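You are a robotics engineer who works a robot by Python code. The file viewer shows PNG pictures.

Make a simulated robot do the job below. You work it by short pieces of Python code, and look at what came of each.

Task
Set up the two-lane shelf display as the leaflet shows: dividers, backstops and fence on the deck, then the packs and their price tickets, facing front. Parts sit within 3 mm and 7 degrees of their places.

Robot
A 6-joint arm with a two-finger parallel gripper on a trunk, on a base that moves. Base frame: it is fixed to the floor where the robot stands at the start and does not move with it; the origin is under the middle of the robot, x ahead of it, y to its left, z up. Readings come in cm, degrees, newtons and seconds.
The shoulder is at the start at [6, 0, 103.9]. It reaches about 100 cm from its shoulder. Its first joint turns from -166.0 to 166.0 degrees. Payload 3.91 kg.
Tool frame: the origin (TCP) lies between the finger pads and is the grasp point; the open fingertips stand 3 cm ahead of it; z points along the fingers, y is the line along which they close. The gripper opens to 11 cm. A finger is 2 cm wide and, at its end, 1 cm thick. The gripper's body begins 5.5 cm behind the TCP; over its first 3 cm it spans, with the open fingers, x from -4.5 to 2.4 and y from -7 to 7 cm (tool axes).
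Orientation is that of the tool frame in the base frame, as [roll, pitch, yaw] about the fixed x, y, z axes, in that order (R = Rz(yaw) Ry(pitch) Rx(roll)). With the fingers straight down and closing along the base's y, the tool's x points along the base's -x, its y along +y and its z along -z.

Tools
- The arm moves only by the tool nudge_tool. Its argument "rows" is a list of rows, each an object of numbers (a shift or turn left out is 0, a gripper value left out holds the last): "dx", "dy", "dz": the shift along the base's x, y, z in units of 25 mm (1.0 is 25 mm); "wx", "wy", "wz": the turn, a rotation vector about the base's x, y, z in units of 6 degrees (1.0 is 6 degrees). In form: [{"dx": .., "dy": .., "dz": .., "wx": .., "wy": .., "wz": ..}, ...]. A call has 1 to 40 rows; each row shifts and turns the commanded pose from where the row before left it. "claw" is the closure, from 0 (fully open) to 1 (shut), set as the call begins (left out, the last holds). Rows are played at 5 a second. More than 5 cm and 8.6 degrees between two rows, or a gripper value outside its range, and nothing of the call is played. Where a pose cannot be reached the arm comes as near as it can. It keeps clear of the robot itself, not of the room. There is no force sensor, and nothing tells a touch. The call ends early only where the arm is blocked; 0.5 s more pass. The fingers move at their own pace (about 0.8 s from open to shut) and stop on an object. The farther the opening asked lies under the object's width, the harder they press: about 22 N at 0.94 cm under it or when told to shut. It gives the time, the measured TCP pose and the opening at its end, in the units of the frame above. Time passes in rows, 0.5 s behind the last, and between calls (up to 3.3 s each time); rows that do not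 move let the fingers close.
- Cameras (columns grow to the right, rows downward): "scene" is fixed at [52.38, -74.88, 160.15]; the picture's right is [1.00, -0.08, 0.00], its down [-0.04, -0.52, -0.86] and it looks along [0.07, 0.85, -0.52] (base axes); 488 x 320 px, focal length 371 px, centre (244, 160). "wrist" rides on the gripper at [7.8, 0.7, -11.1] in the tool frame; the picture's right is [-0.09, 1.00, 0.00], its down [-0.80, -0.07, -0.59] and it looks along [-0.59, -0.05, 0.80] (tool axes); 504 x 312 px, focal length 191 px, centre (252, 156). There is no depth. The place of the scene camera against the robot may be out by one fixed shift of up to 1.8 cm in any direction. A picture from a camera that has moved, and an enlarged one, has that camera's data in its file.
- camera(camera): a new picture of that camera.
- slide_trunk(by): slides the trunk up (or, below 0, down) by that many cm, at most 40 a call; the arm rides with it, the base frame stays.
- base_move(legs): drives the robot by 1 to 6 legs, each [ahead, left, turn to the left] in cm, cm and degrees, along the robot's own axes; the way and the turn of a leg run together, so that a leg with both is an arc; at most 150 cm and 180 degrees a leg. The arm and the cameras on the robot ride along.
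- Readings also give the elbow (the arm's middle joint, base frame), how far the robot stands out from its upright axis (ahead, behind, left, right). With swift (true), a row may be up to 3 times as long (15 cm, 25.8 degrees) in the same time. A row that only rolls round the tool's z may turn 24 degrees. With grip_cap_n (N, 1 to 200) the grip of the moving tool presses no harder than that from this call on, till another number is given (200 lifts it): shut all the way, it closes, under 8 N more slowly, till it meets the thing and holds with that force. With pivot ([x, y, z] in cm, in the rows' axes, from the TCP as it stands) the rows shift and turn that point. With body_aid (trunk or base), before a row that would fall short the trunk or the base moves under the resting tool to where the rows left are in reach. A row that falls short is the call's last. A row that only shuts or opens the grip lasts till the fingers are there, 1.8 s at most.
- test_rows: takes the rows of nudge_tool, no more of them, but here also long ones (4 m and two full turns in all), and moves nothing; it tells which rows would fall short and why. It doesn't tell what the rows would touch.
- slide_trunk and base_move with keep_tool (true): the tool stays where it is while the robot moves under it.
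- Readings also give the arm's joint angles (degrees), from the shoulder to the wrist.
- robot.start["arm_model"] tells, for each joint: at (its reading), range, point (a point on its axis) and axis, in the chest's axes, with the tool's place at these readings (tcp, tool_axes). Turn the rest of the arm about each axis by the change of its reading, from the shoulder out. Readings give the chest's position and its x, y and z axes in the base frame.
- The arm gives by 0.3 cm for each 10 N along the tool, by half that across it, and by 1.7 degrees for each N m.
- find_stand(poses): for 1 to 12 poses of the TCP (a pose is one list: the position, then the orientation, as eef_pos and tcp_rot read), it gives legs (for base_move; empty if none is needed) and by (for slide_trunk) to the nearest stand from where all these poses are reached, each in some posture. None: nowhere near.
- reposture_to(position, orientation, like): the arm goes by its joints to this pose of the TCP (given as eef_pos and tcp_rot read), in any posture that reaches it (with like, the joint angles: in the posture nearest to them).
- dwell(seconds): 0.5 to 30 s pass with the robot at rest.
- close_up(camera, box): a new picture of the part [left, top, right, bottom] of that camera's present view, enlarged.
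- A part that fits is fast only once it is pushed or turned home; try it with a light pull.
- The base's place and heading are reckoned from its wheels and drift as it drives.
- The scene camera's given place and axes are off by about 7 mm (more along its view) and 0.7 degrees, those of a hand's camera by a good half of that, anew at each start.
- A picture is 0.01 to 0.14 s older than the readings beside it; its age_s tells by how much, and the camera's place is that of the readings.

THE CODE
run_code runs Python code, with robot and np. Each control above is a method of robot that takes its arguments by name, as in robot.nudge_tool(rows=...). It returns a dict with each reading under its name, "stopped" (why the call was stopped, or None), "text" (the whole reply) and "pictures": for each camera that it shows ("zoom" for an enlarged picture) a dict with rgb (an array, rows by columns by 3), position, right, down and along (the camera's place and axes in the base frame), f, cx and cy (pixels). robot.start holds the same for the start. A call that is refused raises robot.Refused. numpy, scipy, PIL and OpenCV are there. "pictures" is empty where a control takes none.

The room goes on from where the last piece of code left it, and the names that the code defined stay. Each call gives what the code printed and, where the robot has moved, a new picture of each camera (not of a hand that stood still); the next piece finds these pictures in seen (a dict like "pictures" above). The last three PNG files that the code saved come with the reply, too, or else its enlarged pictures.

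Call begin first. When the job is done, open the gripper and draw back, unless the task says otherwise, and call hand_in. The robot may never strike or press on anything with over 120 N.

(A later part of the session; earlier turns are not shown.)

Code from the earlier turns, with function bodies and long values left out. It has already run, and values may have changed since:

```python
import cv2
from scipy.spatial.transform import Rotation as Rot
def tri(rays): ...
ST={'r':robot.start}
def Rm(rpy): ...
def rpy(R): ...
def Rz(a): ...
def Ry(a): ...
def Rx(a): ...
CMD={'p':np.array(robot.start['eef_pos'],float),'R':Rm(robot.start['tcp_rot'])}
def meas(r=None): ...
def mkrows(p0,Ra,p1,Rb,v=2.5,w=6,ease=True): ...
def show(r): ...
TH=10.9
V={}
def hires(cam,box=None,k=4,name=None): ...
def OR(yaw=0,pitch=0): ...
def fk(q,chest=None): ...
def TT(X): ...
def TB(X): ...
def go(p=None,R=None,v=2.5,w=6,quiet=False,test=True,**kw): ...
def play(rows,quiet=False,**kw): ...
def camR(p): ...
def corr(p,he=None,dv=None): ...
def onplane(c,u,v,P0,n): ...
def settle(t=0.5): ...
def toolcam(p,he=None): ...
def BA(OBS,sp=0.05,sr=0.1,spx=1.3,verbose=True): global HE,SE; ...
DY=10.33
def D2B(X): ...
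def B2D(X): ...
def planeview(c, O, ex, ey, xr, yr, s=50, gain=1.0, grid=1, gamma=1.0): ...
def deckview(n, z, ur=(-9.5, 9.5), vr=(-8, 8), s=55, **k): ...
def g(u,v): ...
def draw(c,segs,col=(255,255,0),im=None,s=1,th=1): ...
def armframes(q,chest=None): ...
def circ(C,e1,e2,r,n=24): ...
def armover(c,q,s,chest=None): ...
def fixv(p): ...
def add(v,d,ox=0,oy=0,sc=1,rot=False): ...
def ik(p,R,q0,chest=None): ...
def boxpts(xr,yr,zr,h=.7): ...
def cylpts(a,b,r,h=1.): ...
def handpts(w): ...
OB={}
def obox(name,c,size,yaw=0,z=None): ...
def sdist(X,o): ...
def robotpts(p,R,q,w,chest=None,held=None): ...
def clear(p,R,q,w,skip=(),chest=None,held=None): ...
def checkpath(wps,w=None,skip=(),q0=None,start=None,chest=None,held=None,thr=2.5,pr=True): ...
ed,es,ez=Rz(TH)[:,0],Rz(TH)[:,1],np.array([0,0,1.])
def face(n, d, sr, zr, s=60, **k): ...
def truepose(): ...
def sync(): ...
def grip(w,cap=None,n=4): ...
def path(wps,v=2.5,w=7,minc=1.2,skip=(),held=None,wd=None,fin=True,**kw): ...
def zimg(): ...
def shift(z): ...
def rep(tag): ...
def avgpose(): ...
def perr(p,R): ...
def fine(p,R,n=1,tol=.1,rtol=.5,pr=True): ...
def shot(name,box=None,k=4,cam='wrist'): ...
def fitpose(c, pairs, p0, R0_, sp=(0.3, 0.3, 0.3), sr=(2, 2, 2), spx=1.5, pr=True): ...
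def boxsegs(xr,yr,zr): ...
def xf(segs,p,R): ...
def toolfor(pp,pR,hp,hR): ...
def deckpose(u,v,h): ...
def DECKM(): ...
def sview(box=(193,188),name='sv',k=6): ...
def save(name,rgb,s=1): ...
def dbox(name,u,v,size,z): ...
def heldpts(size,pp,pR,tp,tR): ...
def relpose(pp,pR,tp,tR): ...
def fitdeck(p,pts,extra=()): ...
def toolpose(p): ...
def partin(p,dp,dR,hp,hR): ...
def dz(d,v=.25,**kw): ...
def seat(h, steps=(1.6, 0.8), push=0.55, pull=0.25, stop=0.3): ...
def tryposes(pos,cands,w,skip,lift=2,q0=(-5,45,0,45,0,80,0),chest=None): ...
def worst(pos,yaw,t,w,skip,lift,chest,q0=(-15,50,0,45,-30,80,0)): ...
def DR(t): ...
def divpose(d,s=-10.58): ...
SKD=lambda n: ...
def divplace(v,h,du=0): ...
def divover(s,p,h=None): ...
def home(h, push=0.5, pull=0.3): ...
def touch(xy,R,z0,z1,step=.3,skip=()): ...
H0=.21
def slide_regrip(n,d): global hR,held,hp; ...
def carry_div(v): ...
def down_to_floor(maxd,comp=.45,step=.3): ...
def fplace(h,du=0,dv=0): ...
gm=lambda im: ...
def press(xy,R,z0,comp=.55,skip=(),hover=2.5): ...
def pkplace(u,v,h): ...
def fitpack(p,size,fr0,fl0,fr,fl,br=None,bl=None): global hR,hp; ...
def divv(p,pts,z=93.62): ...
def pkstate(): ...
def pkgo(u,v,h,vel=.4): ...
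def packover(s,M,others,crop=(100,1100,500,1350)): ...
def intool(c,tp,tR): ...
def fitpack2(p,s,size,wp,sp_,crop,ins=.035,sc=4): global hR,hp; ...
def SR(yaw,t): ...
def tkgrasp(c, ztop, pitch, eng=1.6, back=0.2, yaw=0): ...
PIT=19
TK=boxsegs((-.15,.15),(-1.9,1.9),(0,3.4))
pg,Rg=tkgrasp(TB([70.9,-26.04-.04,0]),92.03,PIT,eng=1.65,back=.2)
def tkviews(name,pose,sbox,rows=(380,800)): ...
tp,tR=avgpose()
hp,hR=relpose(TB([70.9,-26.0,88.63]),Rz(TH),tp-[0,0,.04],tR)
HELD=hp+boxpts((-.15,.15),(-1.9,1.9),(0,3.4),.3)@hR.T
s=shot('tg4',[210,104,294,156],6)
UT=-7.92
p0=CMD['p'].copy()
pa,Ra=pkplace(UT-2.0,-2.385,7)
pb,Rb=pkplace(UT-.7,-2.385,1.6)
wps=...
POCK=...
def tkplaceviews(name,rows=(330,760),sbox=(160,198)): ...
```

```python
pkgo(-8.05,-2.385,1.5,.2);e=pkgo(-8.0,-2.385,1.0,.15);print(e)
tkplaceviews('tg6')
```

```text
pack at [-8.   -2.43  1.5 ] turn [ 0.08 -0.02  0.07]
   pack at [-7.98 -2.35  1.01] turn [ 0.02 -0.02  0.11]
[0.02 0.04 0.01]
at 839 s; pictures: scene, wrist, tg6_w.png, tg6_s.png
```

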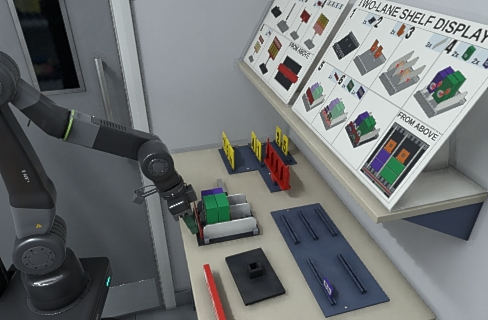

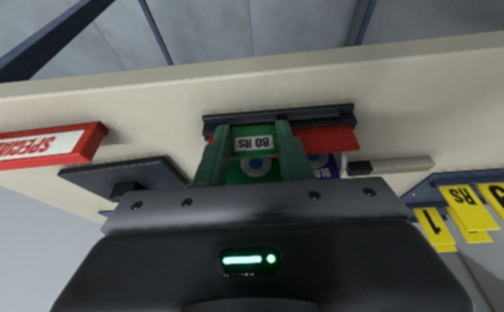

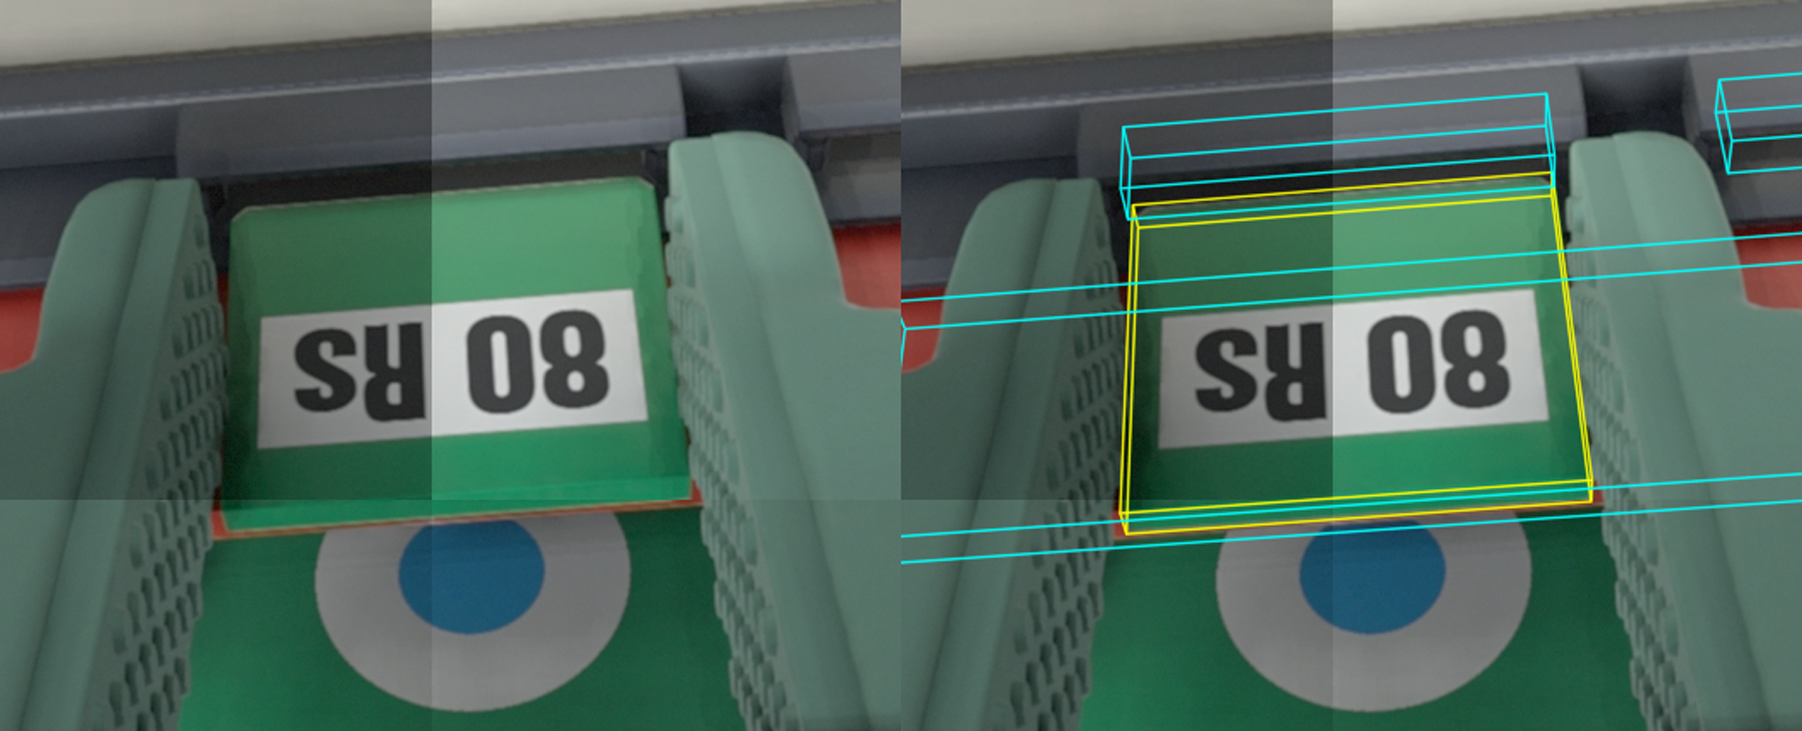

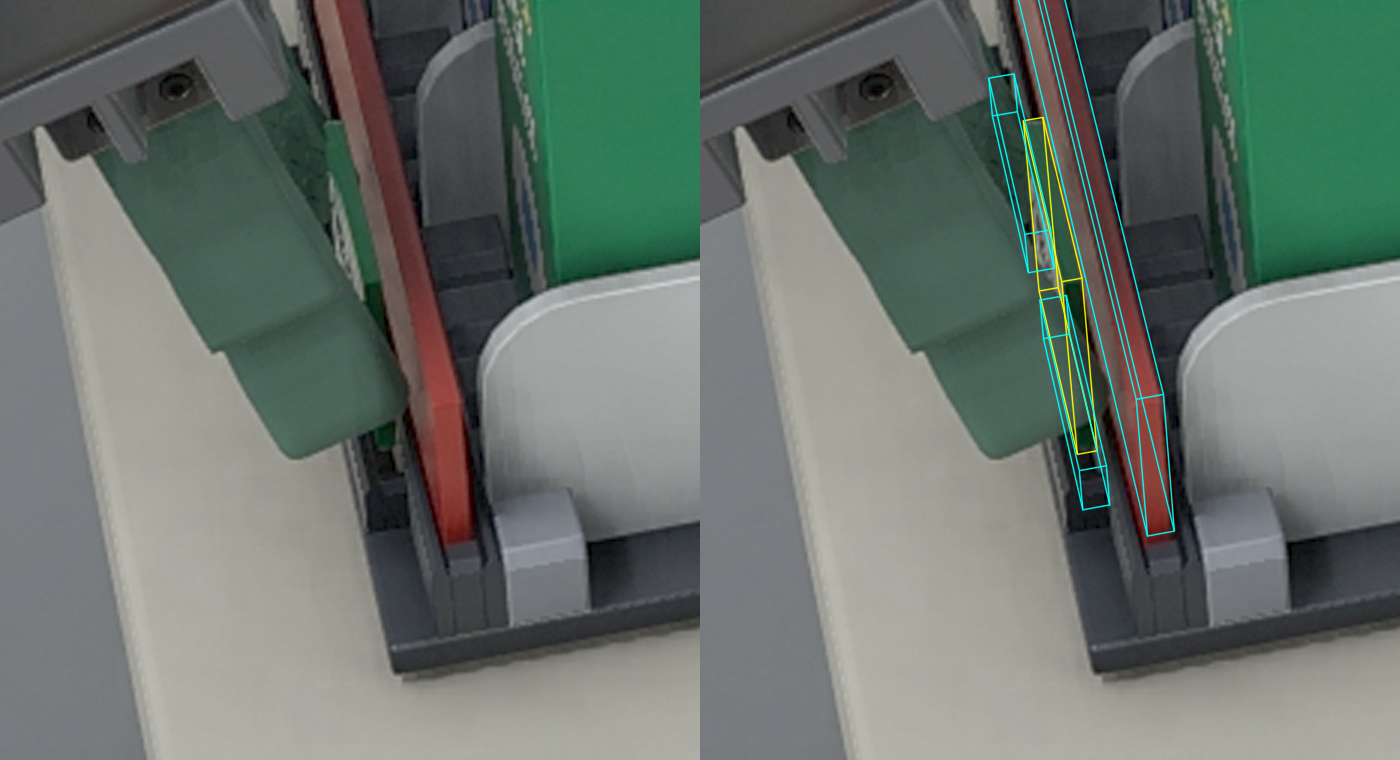

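```python
e=pkgo(-7.99,-2.44,.95,.1)
e=pkgo(-7.99,-2.44,.55,.08);print(e)
tkplaceviews('tg7')
```

```text
pack at [-7.91 -2.37  0.99] turn [ 0.02 -0.04  0.12]
   pack at [-7.92 -2.43  0.67] turn [-0.03  0.09  0.08]
[0.07 0.01 0.12]
at 842 s; pictures: scene, wrist, tg7_w.png, tg7_s.png
```

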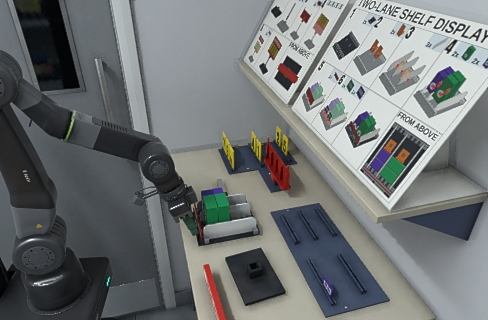

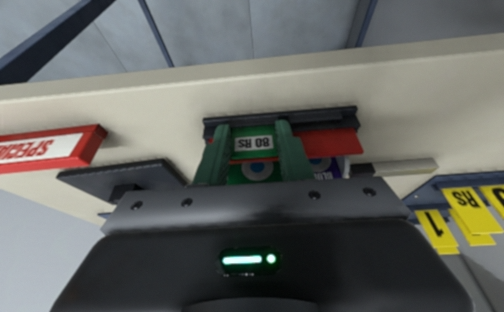

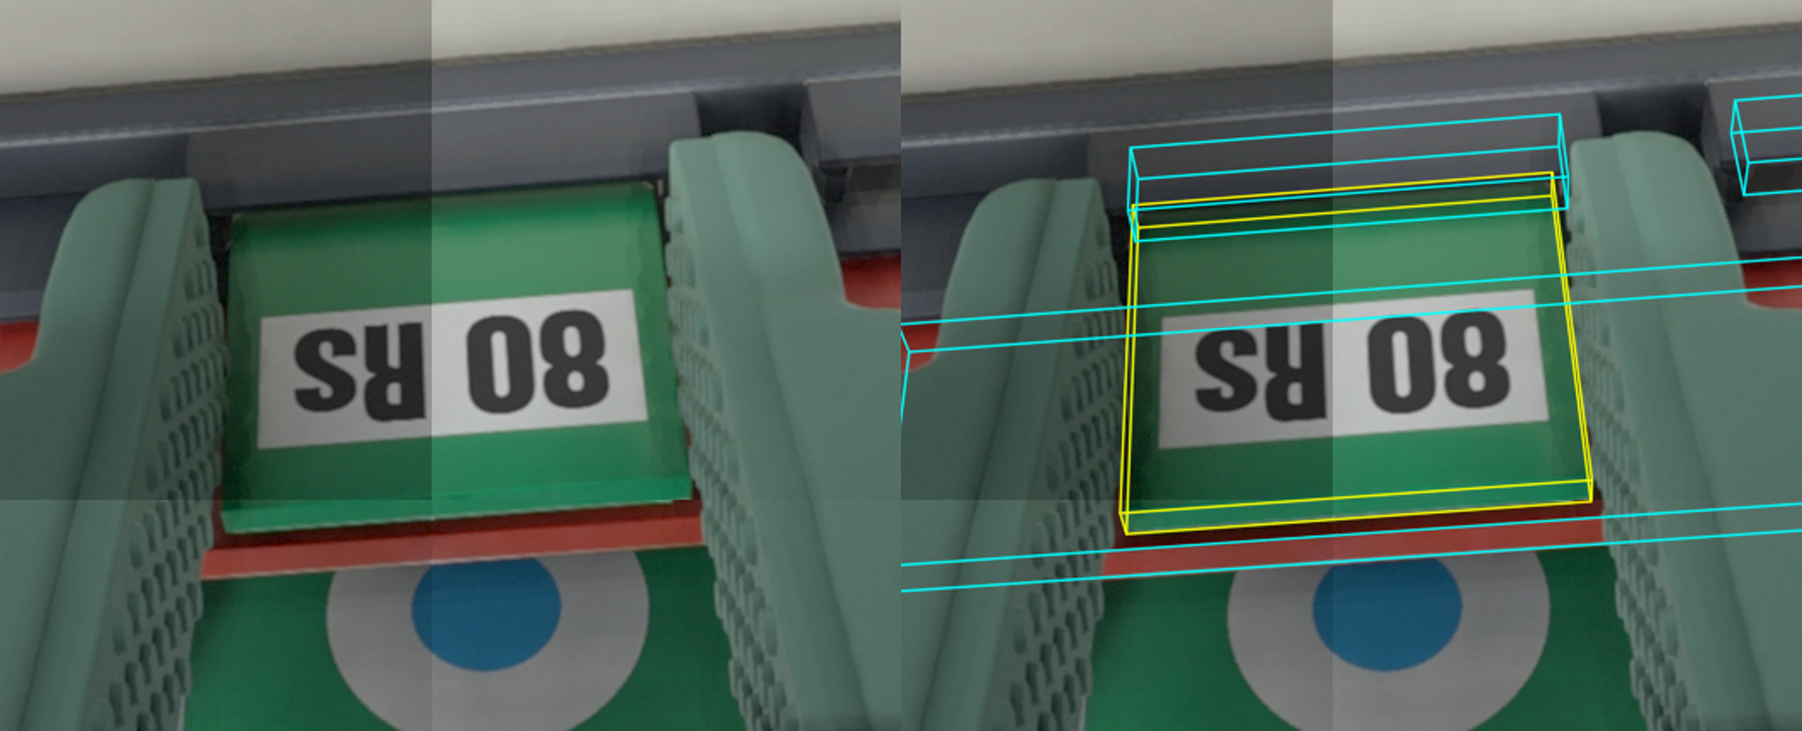

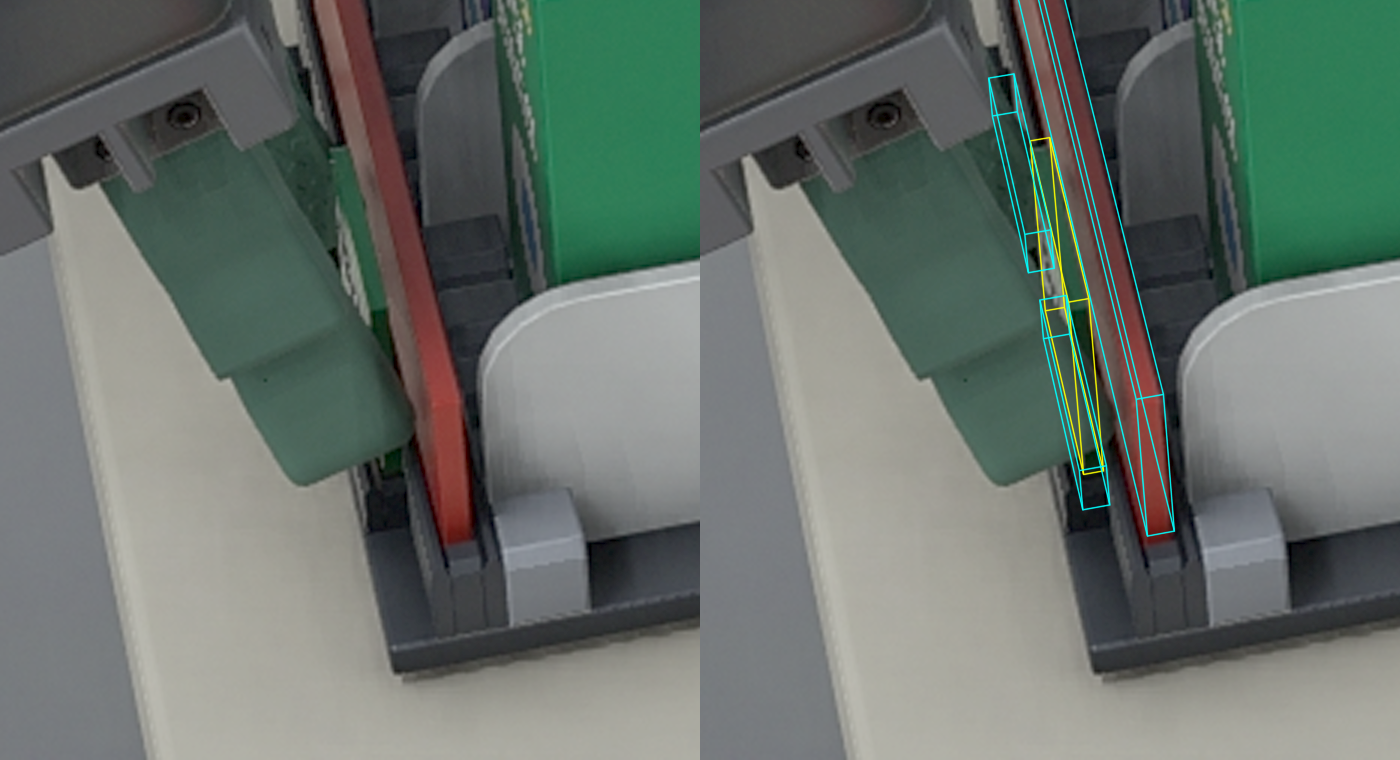

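```python
for h in(.35,.15,0,-.15,-.3):
    e=pkgo(-7.99,-2.44,h,.08);print(h,e)
    if e[2]>.24: break
tkplaceviews('tg8')
```

```text
pack at [-8.04 -2.5   0.37] turn [0.01 0.04 0.09]
0.35 [-0.05 -0.06  0.02]
   pack at [-7.92 -2.45  0.2 ] turn [0.04 0.03 0.11]
0.15 [ 0.07 -0.01  0.05]
   pack at [-7.98 -2.46  0.03] turn [0.03 0.16 0.1 ]
0 [ 0.01 -0.02  0.03]
   pack at [-7.95 -2.32 -0.16] turn [ 0.07 -0.06  0.03]
-0.15 [ 0.04  0.12 -0.01]
   pack at [-7.95 -2.32 -0.15] turn [ 0.07 -0.17  0.03]
-0.3 [0.04 0.12 0.15]
at 849 s; pictures: scene, wrist, tg8_w.png, tg8_s.png
```

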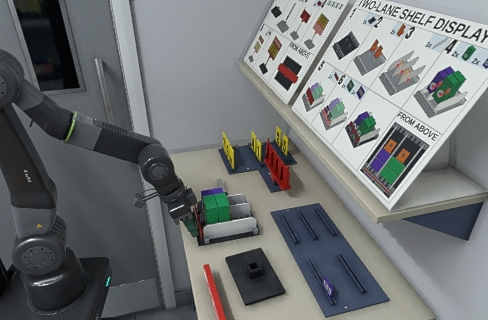

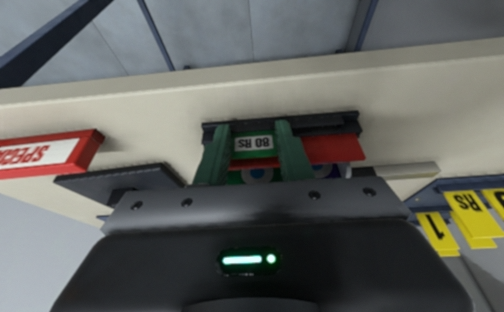

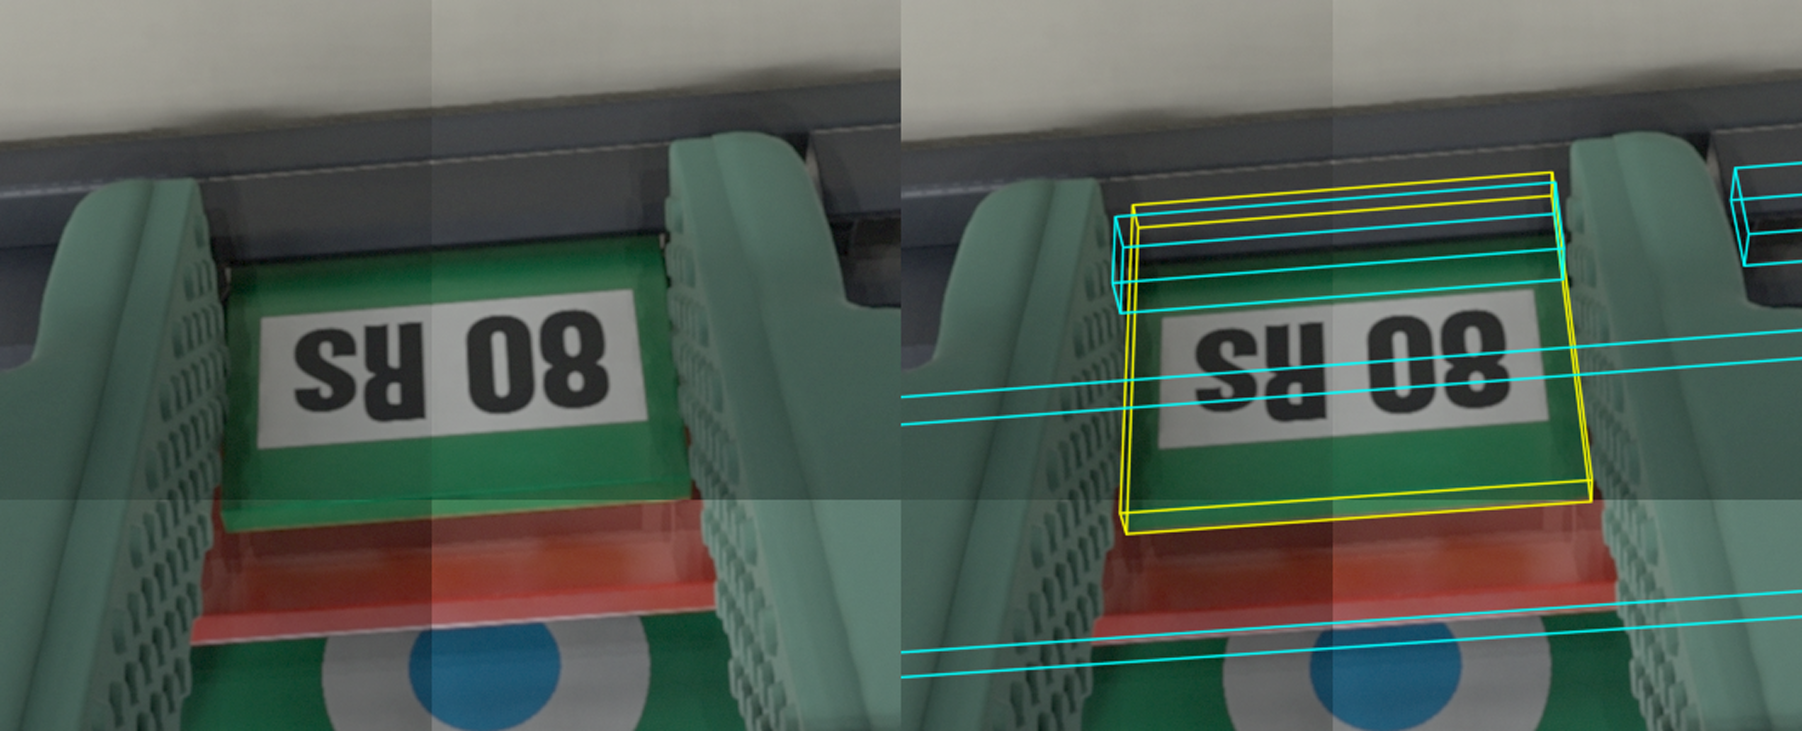

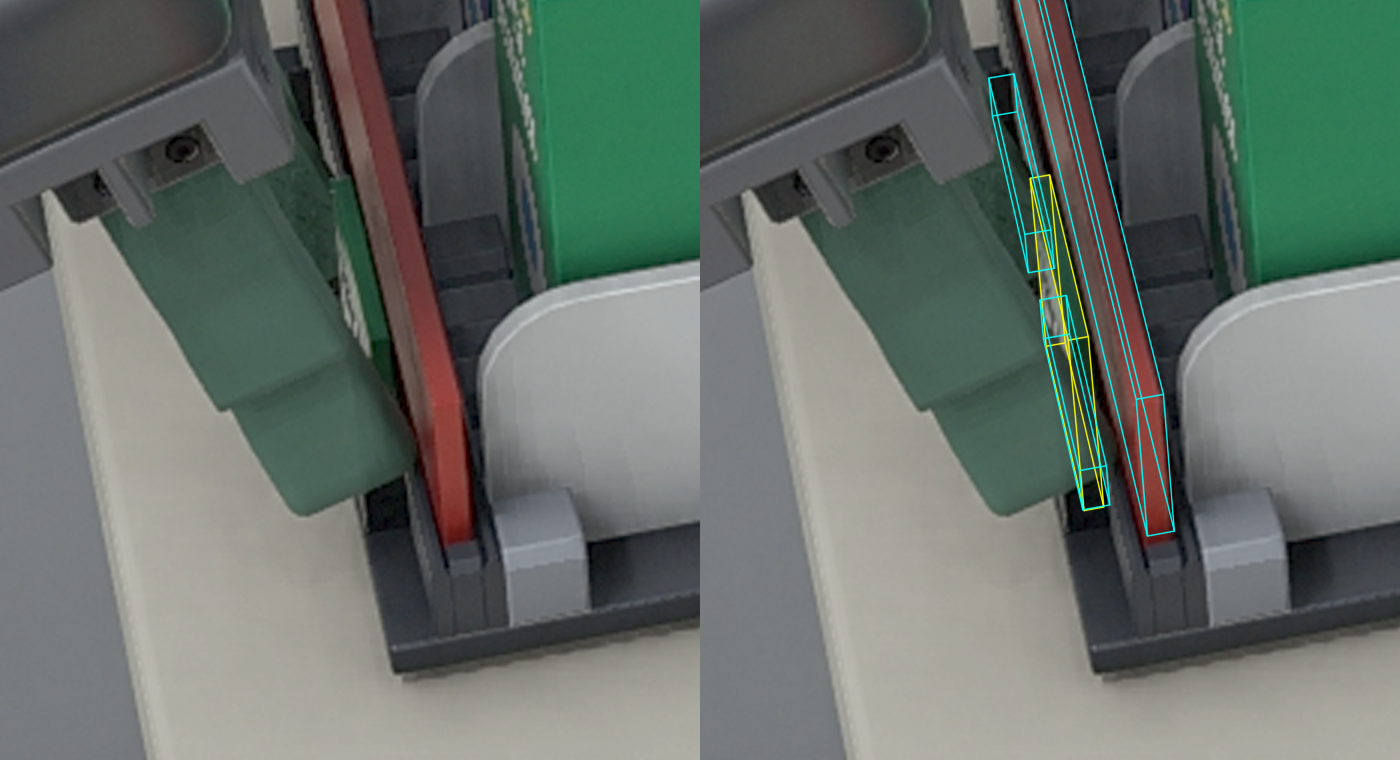

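```python
e=pkgo(-7.99,-2.42,-.47,.08);print(e)
s=shot('tg9',[210,104,294,208],6)
e=pkgo(-7.97,-2.40,-.18,.08);print(e)
a=gm(V['tg8']['rgb'])[312:800,252:756];b=gm(s['rgb'])[:488]
save('tg9.png',np.hstack([a,b]),1.6)
```

```text
pack at [-7.98 -2.32 -0.06] turn [ 0.07 -0.42  0.03]
[0.01 0.1  0.41]
   pack at [-7.95 -2.42 -0.05] turn [ 0.03 -0.14  0.06]
[ 0.02 -0.02  0.13]
at 852 s; pictures: scene, wrist, tg9.png
```

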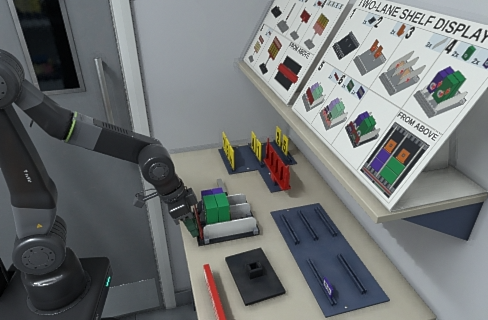

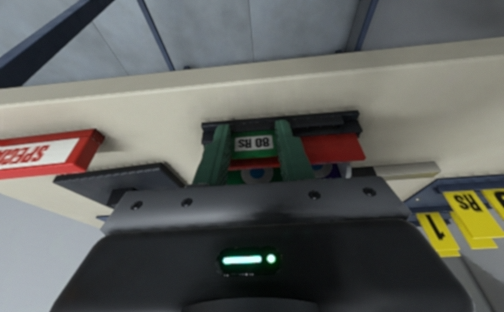

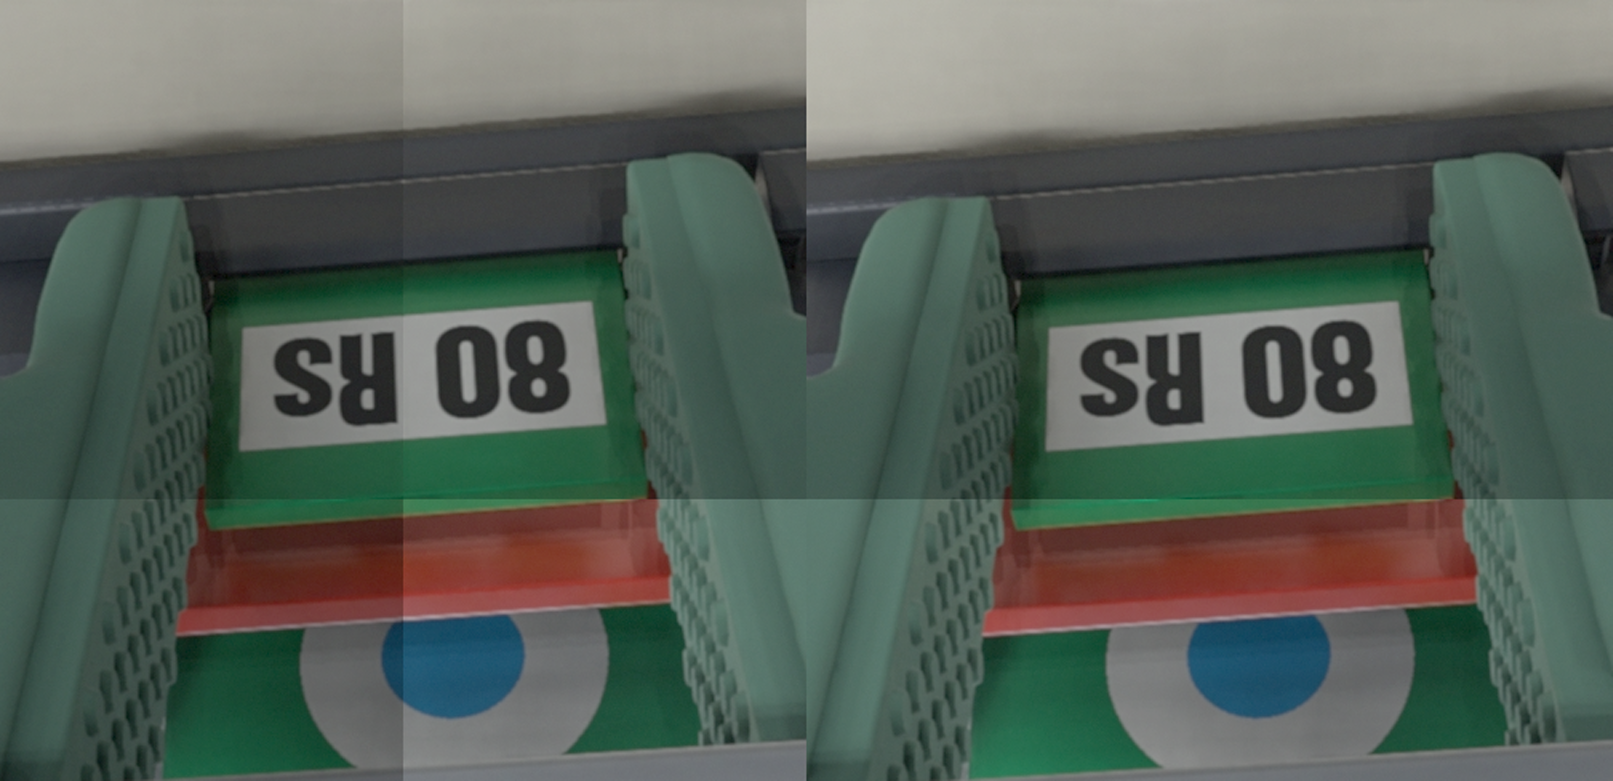

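```python
pkgo(-7.97,-2.40,-.1,.08)
grip(4.6,n=7)
eu=Rz(DY)[:,0]
p0=CMD['p'].copy();R_=CMD['R']
go(p0-eu*1.2+[0,0,.4],v=.5,quiet=True,test=False)
dbox('TG',-7.92,-2.385,(.3,3.8),(.21,3.61))
path([(p0-eu*3+[0,0,3],R_)],v=1.2,minc=.3,fin=False)
s=shot('tg10',[168,52,336,208],6)
segs=xf(TK,*deckpose(-7.92,-2.385,H0))
a=gm(s['rgb']);im=draw(corr(s),segs,im=a.copy())
save('tg10.png',np.hstack([a[330:760,250:780],im[330:760,250:780]]),1.7)
```

```text
pack at [-7.97 -2.35 -0.07] turn [-0.02  0.07  0.1 ]
width 4.64
q end [-15.9    3.6    0.   112.15  -2.36  45.54   6.93] | min|q5| 42.1 | limit margin 39.7
  close: [('fingers', 'TG', 1.4, 0, 0.33), ('fingers', 'deck', 1.8, 0, 0.33), ('fingers', 'FN', 2.0, 0, 0.33)]
t 858.4 pos [41.12, 2.88, 95.81] rot [180.0, 18.7, -169.5] w 4.64 q [-16.3, 3.3, 0.0, 112.3, -2.5, 45.8, 7.3] stop None
at 858 s; pictures: scene, wrist, tg10.png
```

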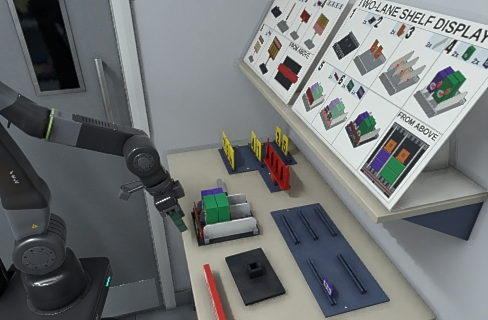

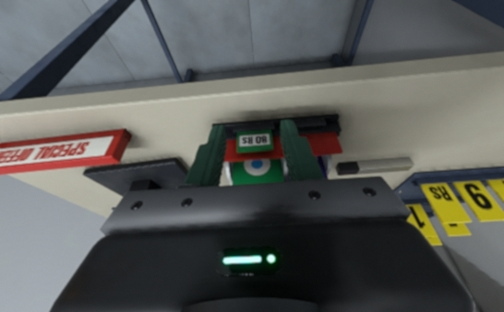

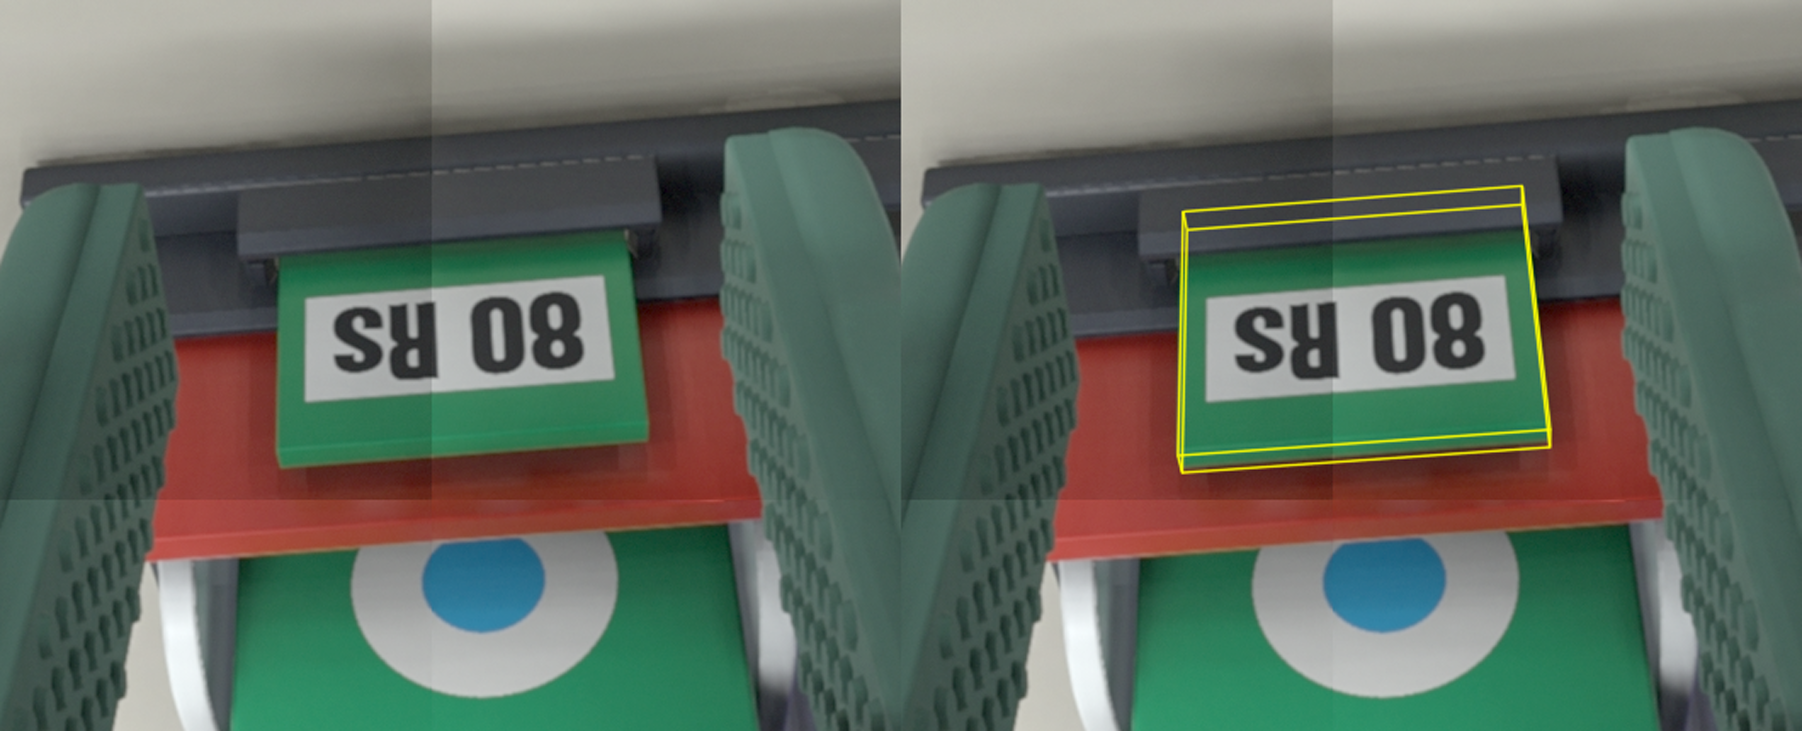

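```python
grip(5.2,n=5)
pg,Rg=tkgrasp(TB([70.9,-33.08,0]),92.03,PIT,eng=1.62,back=.2)
p0=CMD['p'].copy();R_=CMD['R']
w1=p0+[0,0,5]-eu*.5;w2=TB([46,-22,102]);w3=TB([61,-33.08,99]);w4=pg-ed*2.5+[0,0,.5]
path([(w1,R_),(w2,Rg),(w3,Rg),(w4,Rg)],v=2.0,w=5,minc=1.2)
tkviews('tp1',(TB([70.9,-33.04,88.63]),Rz(TH)),(288,260))
```

```text
width 5.24
q end [ 13.82  47.45   0.    52.22   8.82  63.28 -27.5 ] | min|q5| 48.0 | limit margin 41.1
  close: [('fingers', 'tray', 1.8, 3, 1.0), ('fingers', 'TP', 2.1, 3, 1.0), ('fingers', 'railT', 2.1, 3, 1.0), ('fingers', 'table', 2.3, 3, 1.0)]
fine 1 err(table) [ 0.03  0.05 -0.03] [0.01 0.12 0.24]
t 870.8 pos [71.87, -19.78, 93.31] rot [180.0, 18.8, -168.9] w 5.24 q [13.7, 46.9, 0.0, 52.9, 8.8, 63.2, -27.6] stop None
at 871 s; pictures: scene, wrist, tp1_w.png, tp1_s.png
```

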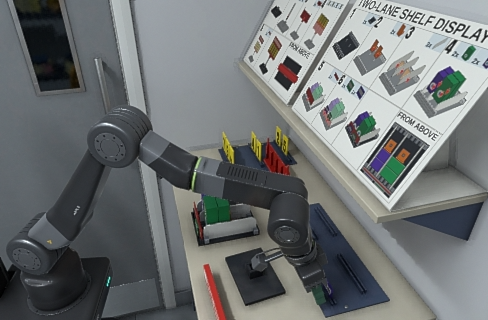

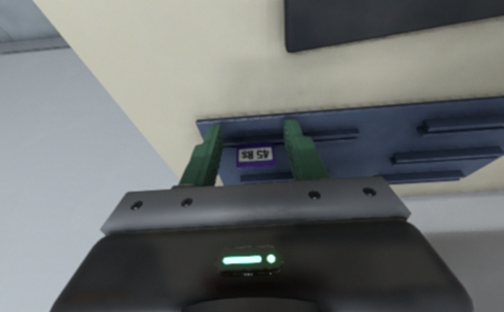

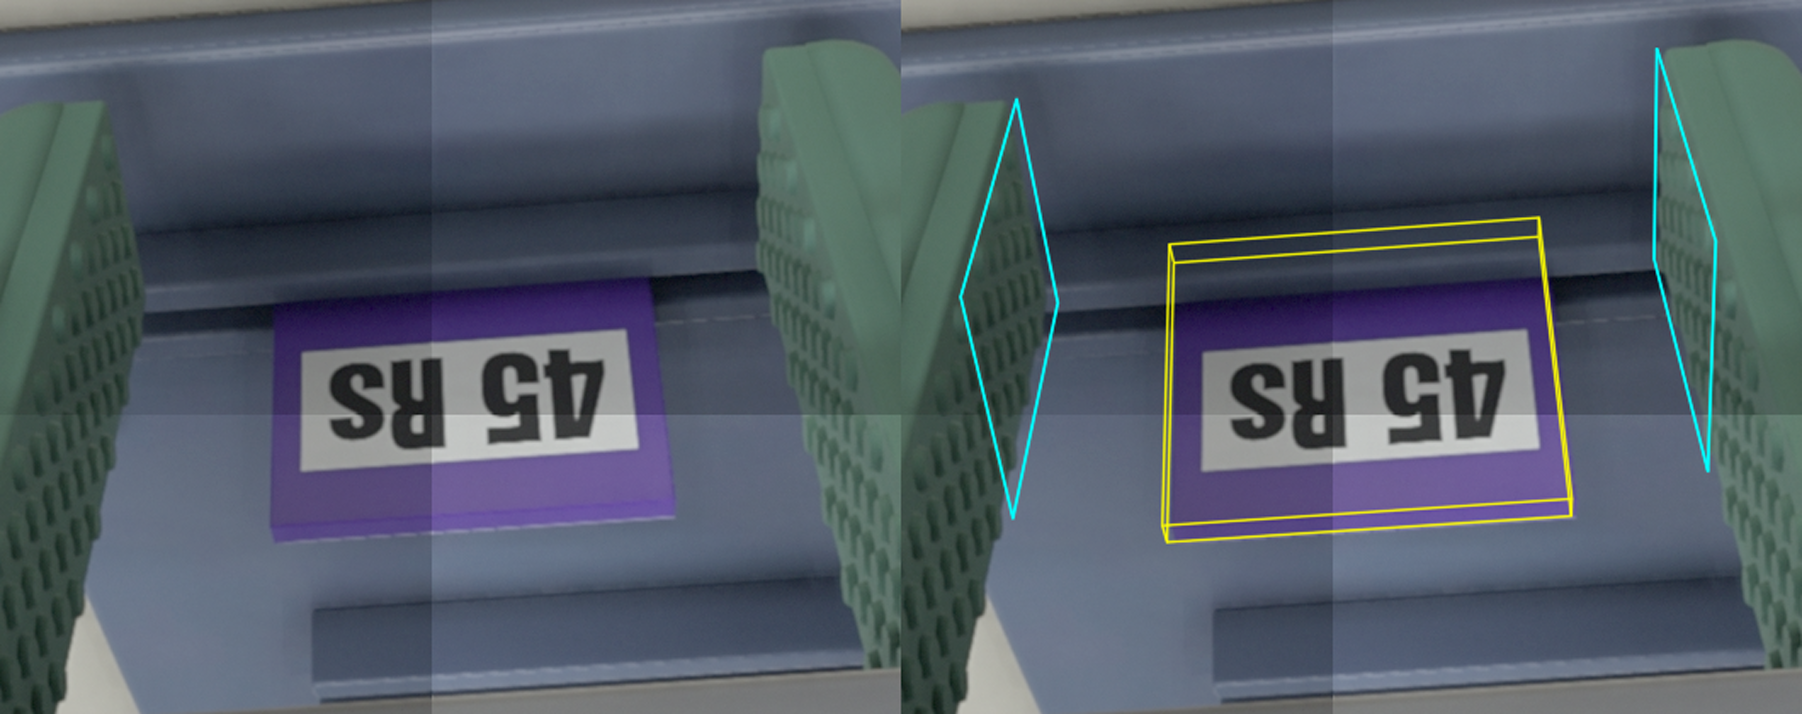

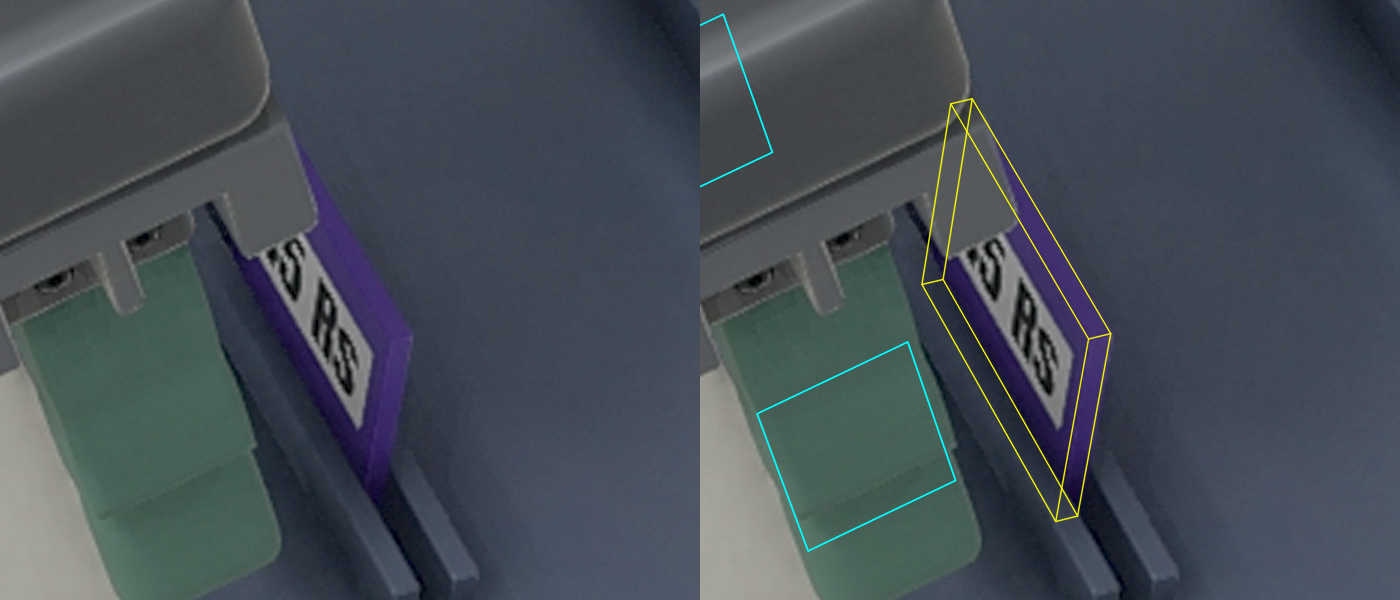

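```python
pg,Rg=tkgrasp(TB([70.91,-33.03,0]),92.03,PIT,eng=1.65,back=.2)
path([(pg-ed*1.2,Rg),(pg,Rg)],v=.8,minc=.45,skip=(('fingers','TP'),))
grip(4.5,n=6);settle()
tp,tR=avgpose();print('corner',TT(tp+tR@[-1,0,3]))
tkviews('tp2',(TB([70.91,-32.99,88.63]),Rz(TH)),(288,260))
```

```text
q end [ 12.85  50.27   0.    47.7    8.39  64.82 -26.16] | min|q5| 63.5 | limit margin 45.7
  close: [('fingers', 'railT', 0.7, 1, 1.0), ('fingers', 'tray', 1.1, 0, 1.0), ('fingers', 'table', 1.8, 0, 1.0), ('fore', 'shelf', 2.4, 1, 1.0)]
fine 0 err(table) [-0.05 -0.08  0.04] [-0.03  0.13  0.23]
t 873.7 pos [74.29, -19.43, 92.9] rot [180.0, 18.8, -168.9] w 5.24 q [12.8, 50.0, 0.0, 48.0, 8.3, 64.8, -26.3] stop None
width 4.54
corner [ 71.13 -33.09  90.47]
at 876 s; pictures: scene, wrist, tp2_w.png, tp2_s.png
```

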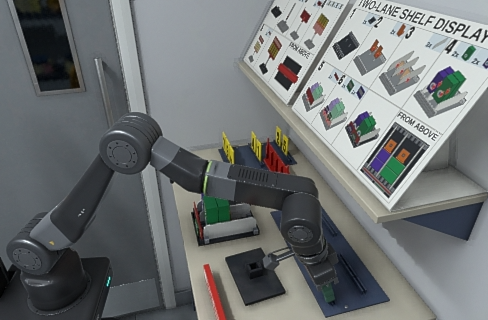

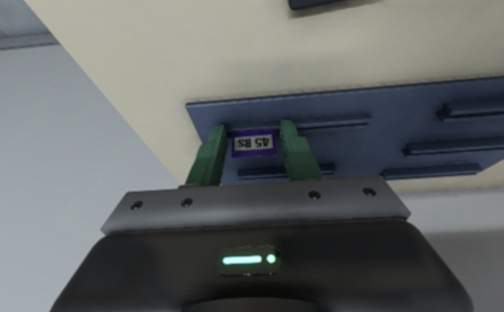

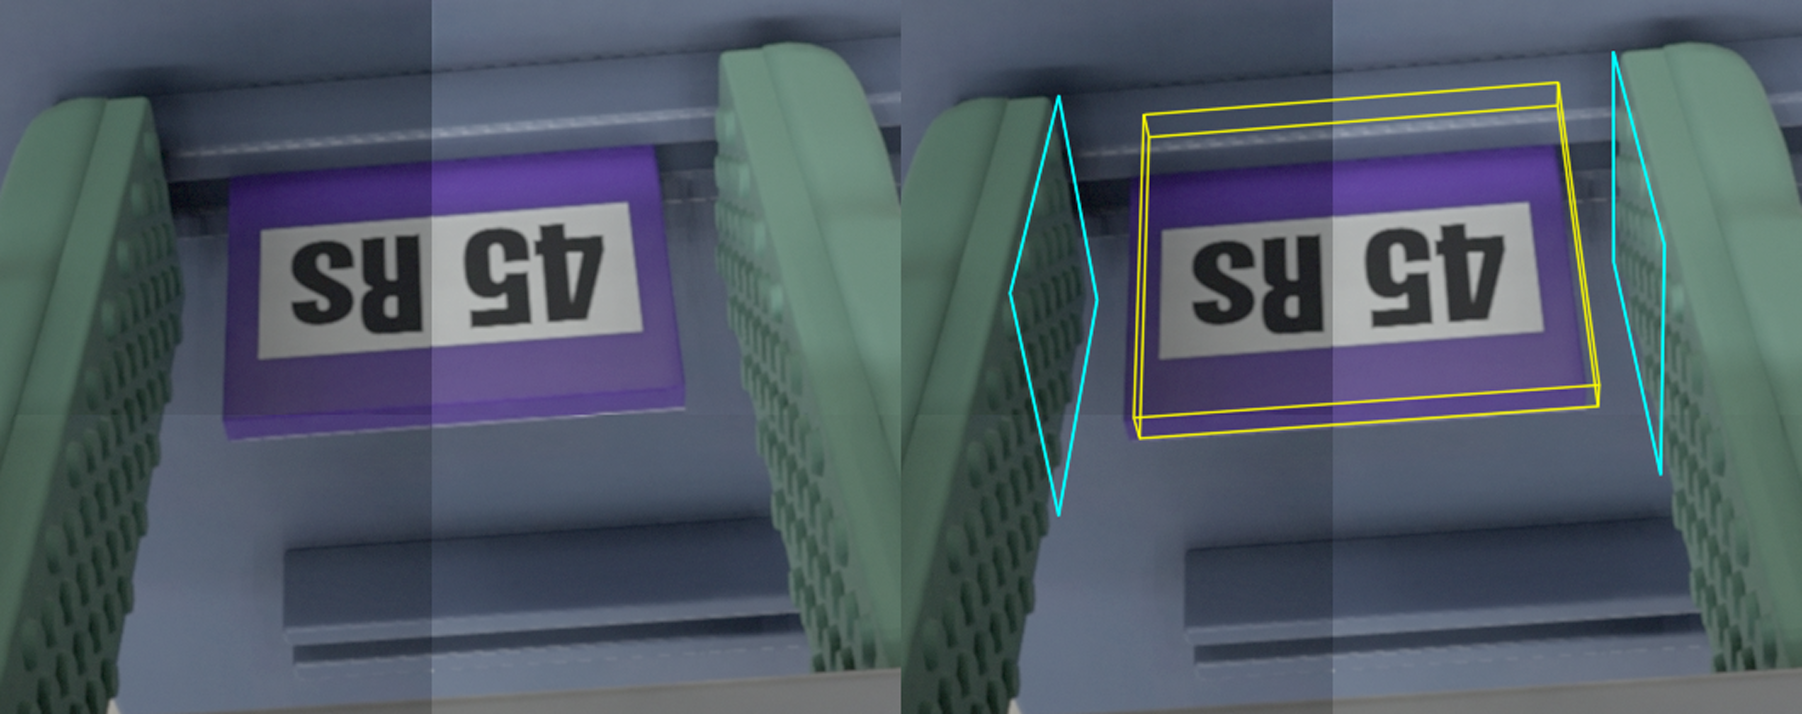

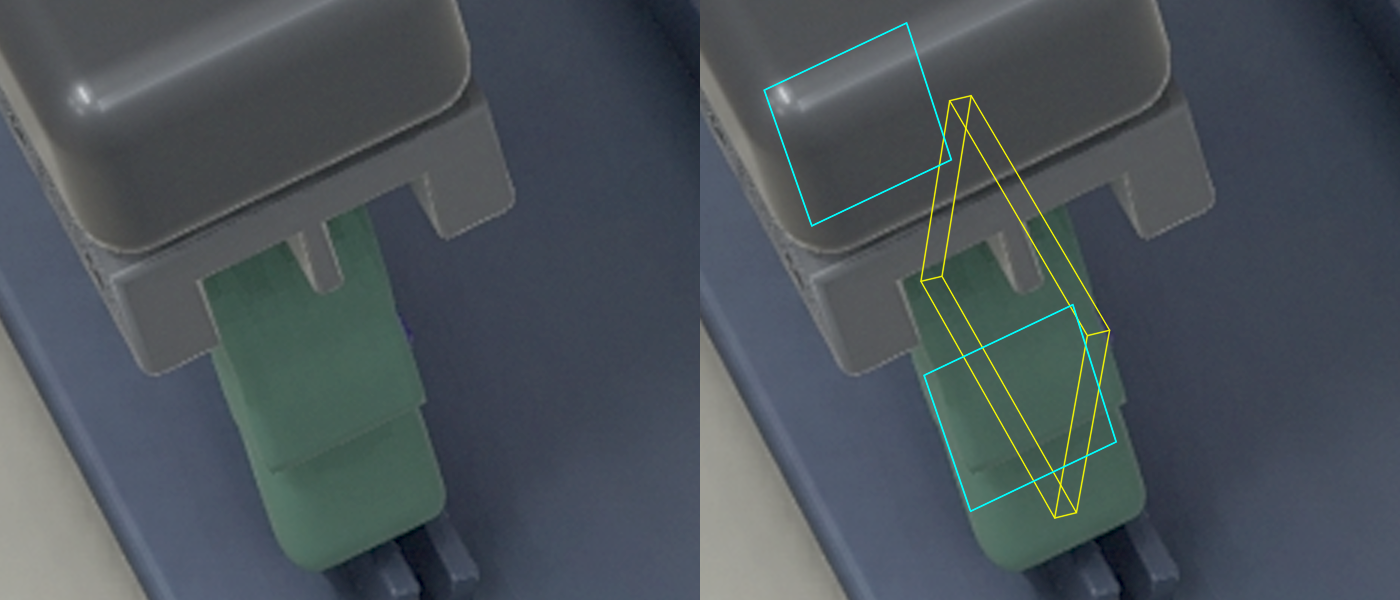

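```python
go(CMD['p']+ed*.1+[0,0,-.1],v=.1,quiet=True,test=False);settle()
tp,tR=avgpose();print('corner',TT(tp+tR@[-1,0,3]))
r=grip(0,cap=12,n=10);settle()
tp,tR=avgpose();print('corner',TT(tp+tR@[-1,0,3]))
tkviews('tp3',(TB([70.91,-33.04,88.63]),Rz(TH)),(288,260))
print(relpose(TB([70.91,-33.04,88.63]),Rz(TH),tp,tR)[0],hp)
```

```text
corner [ 71.2  -33.08  90.36]
width 3.71
corner [ 71.23 -33.07  90.39]
[-0.13  0.03  4.56] [-0.13  0.02  4.44]
at 881 s; pictures: scene, wrist, tp3_w.png, tp3_s.png
```

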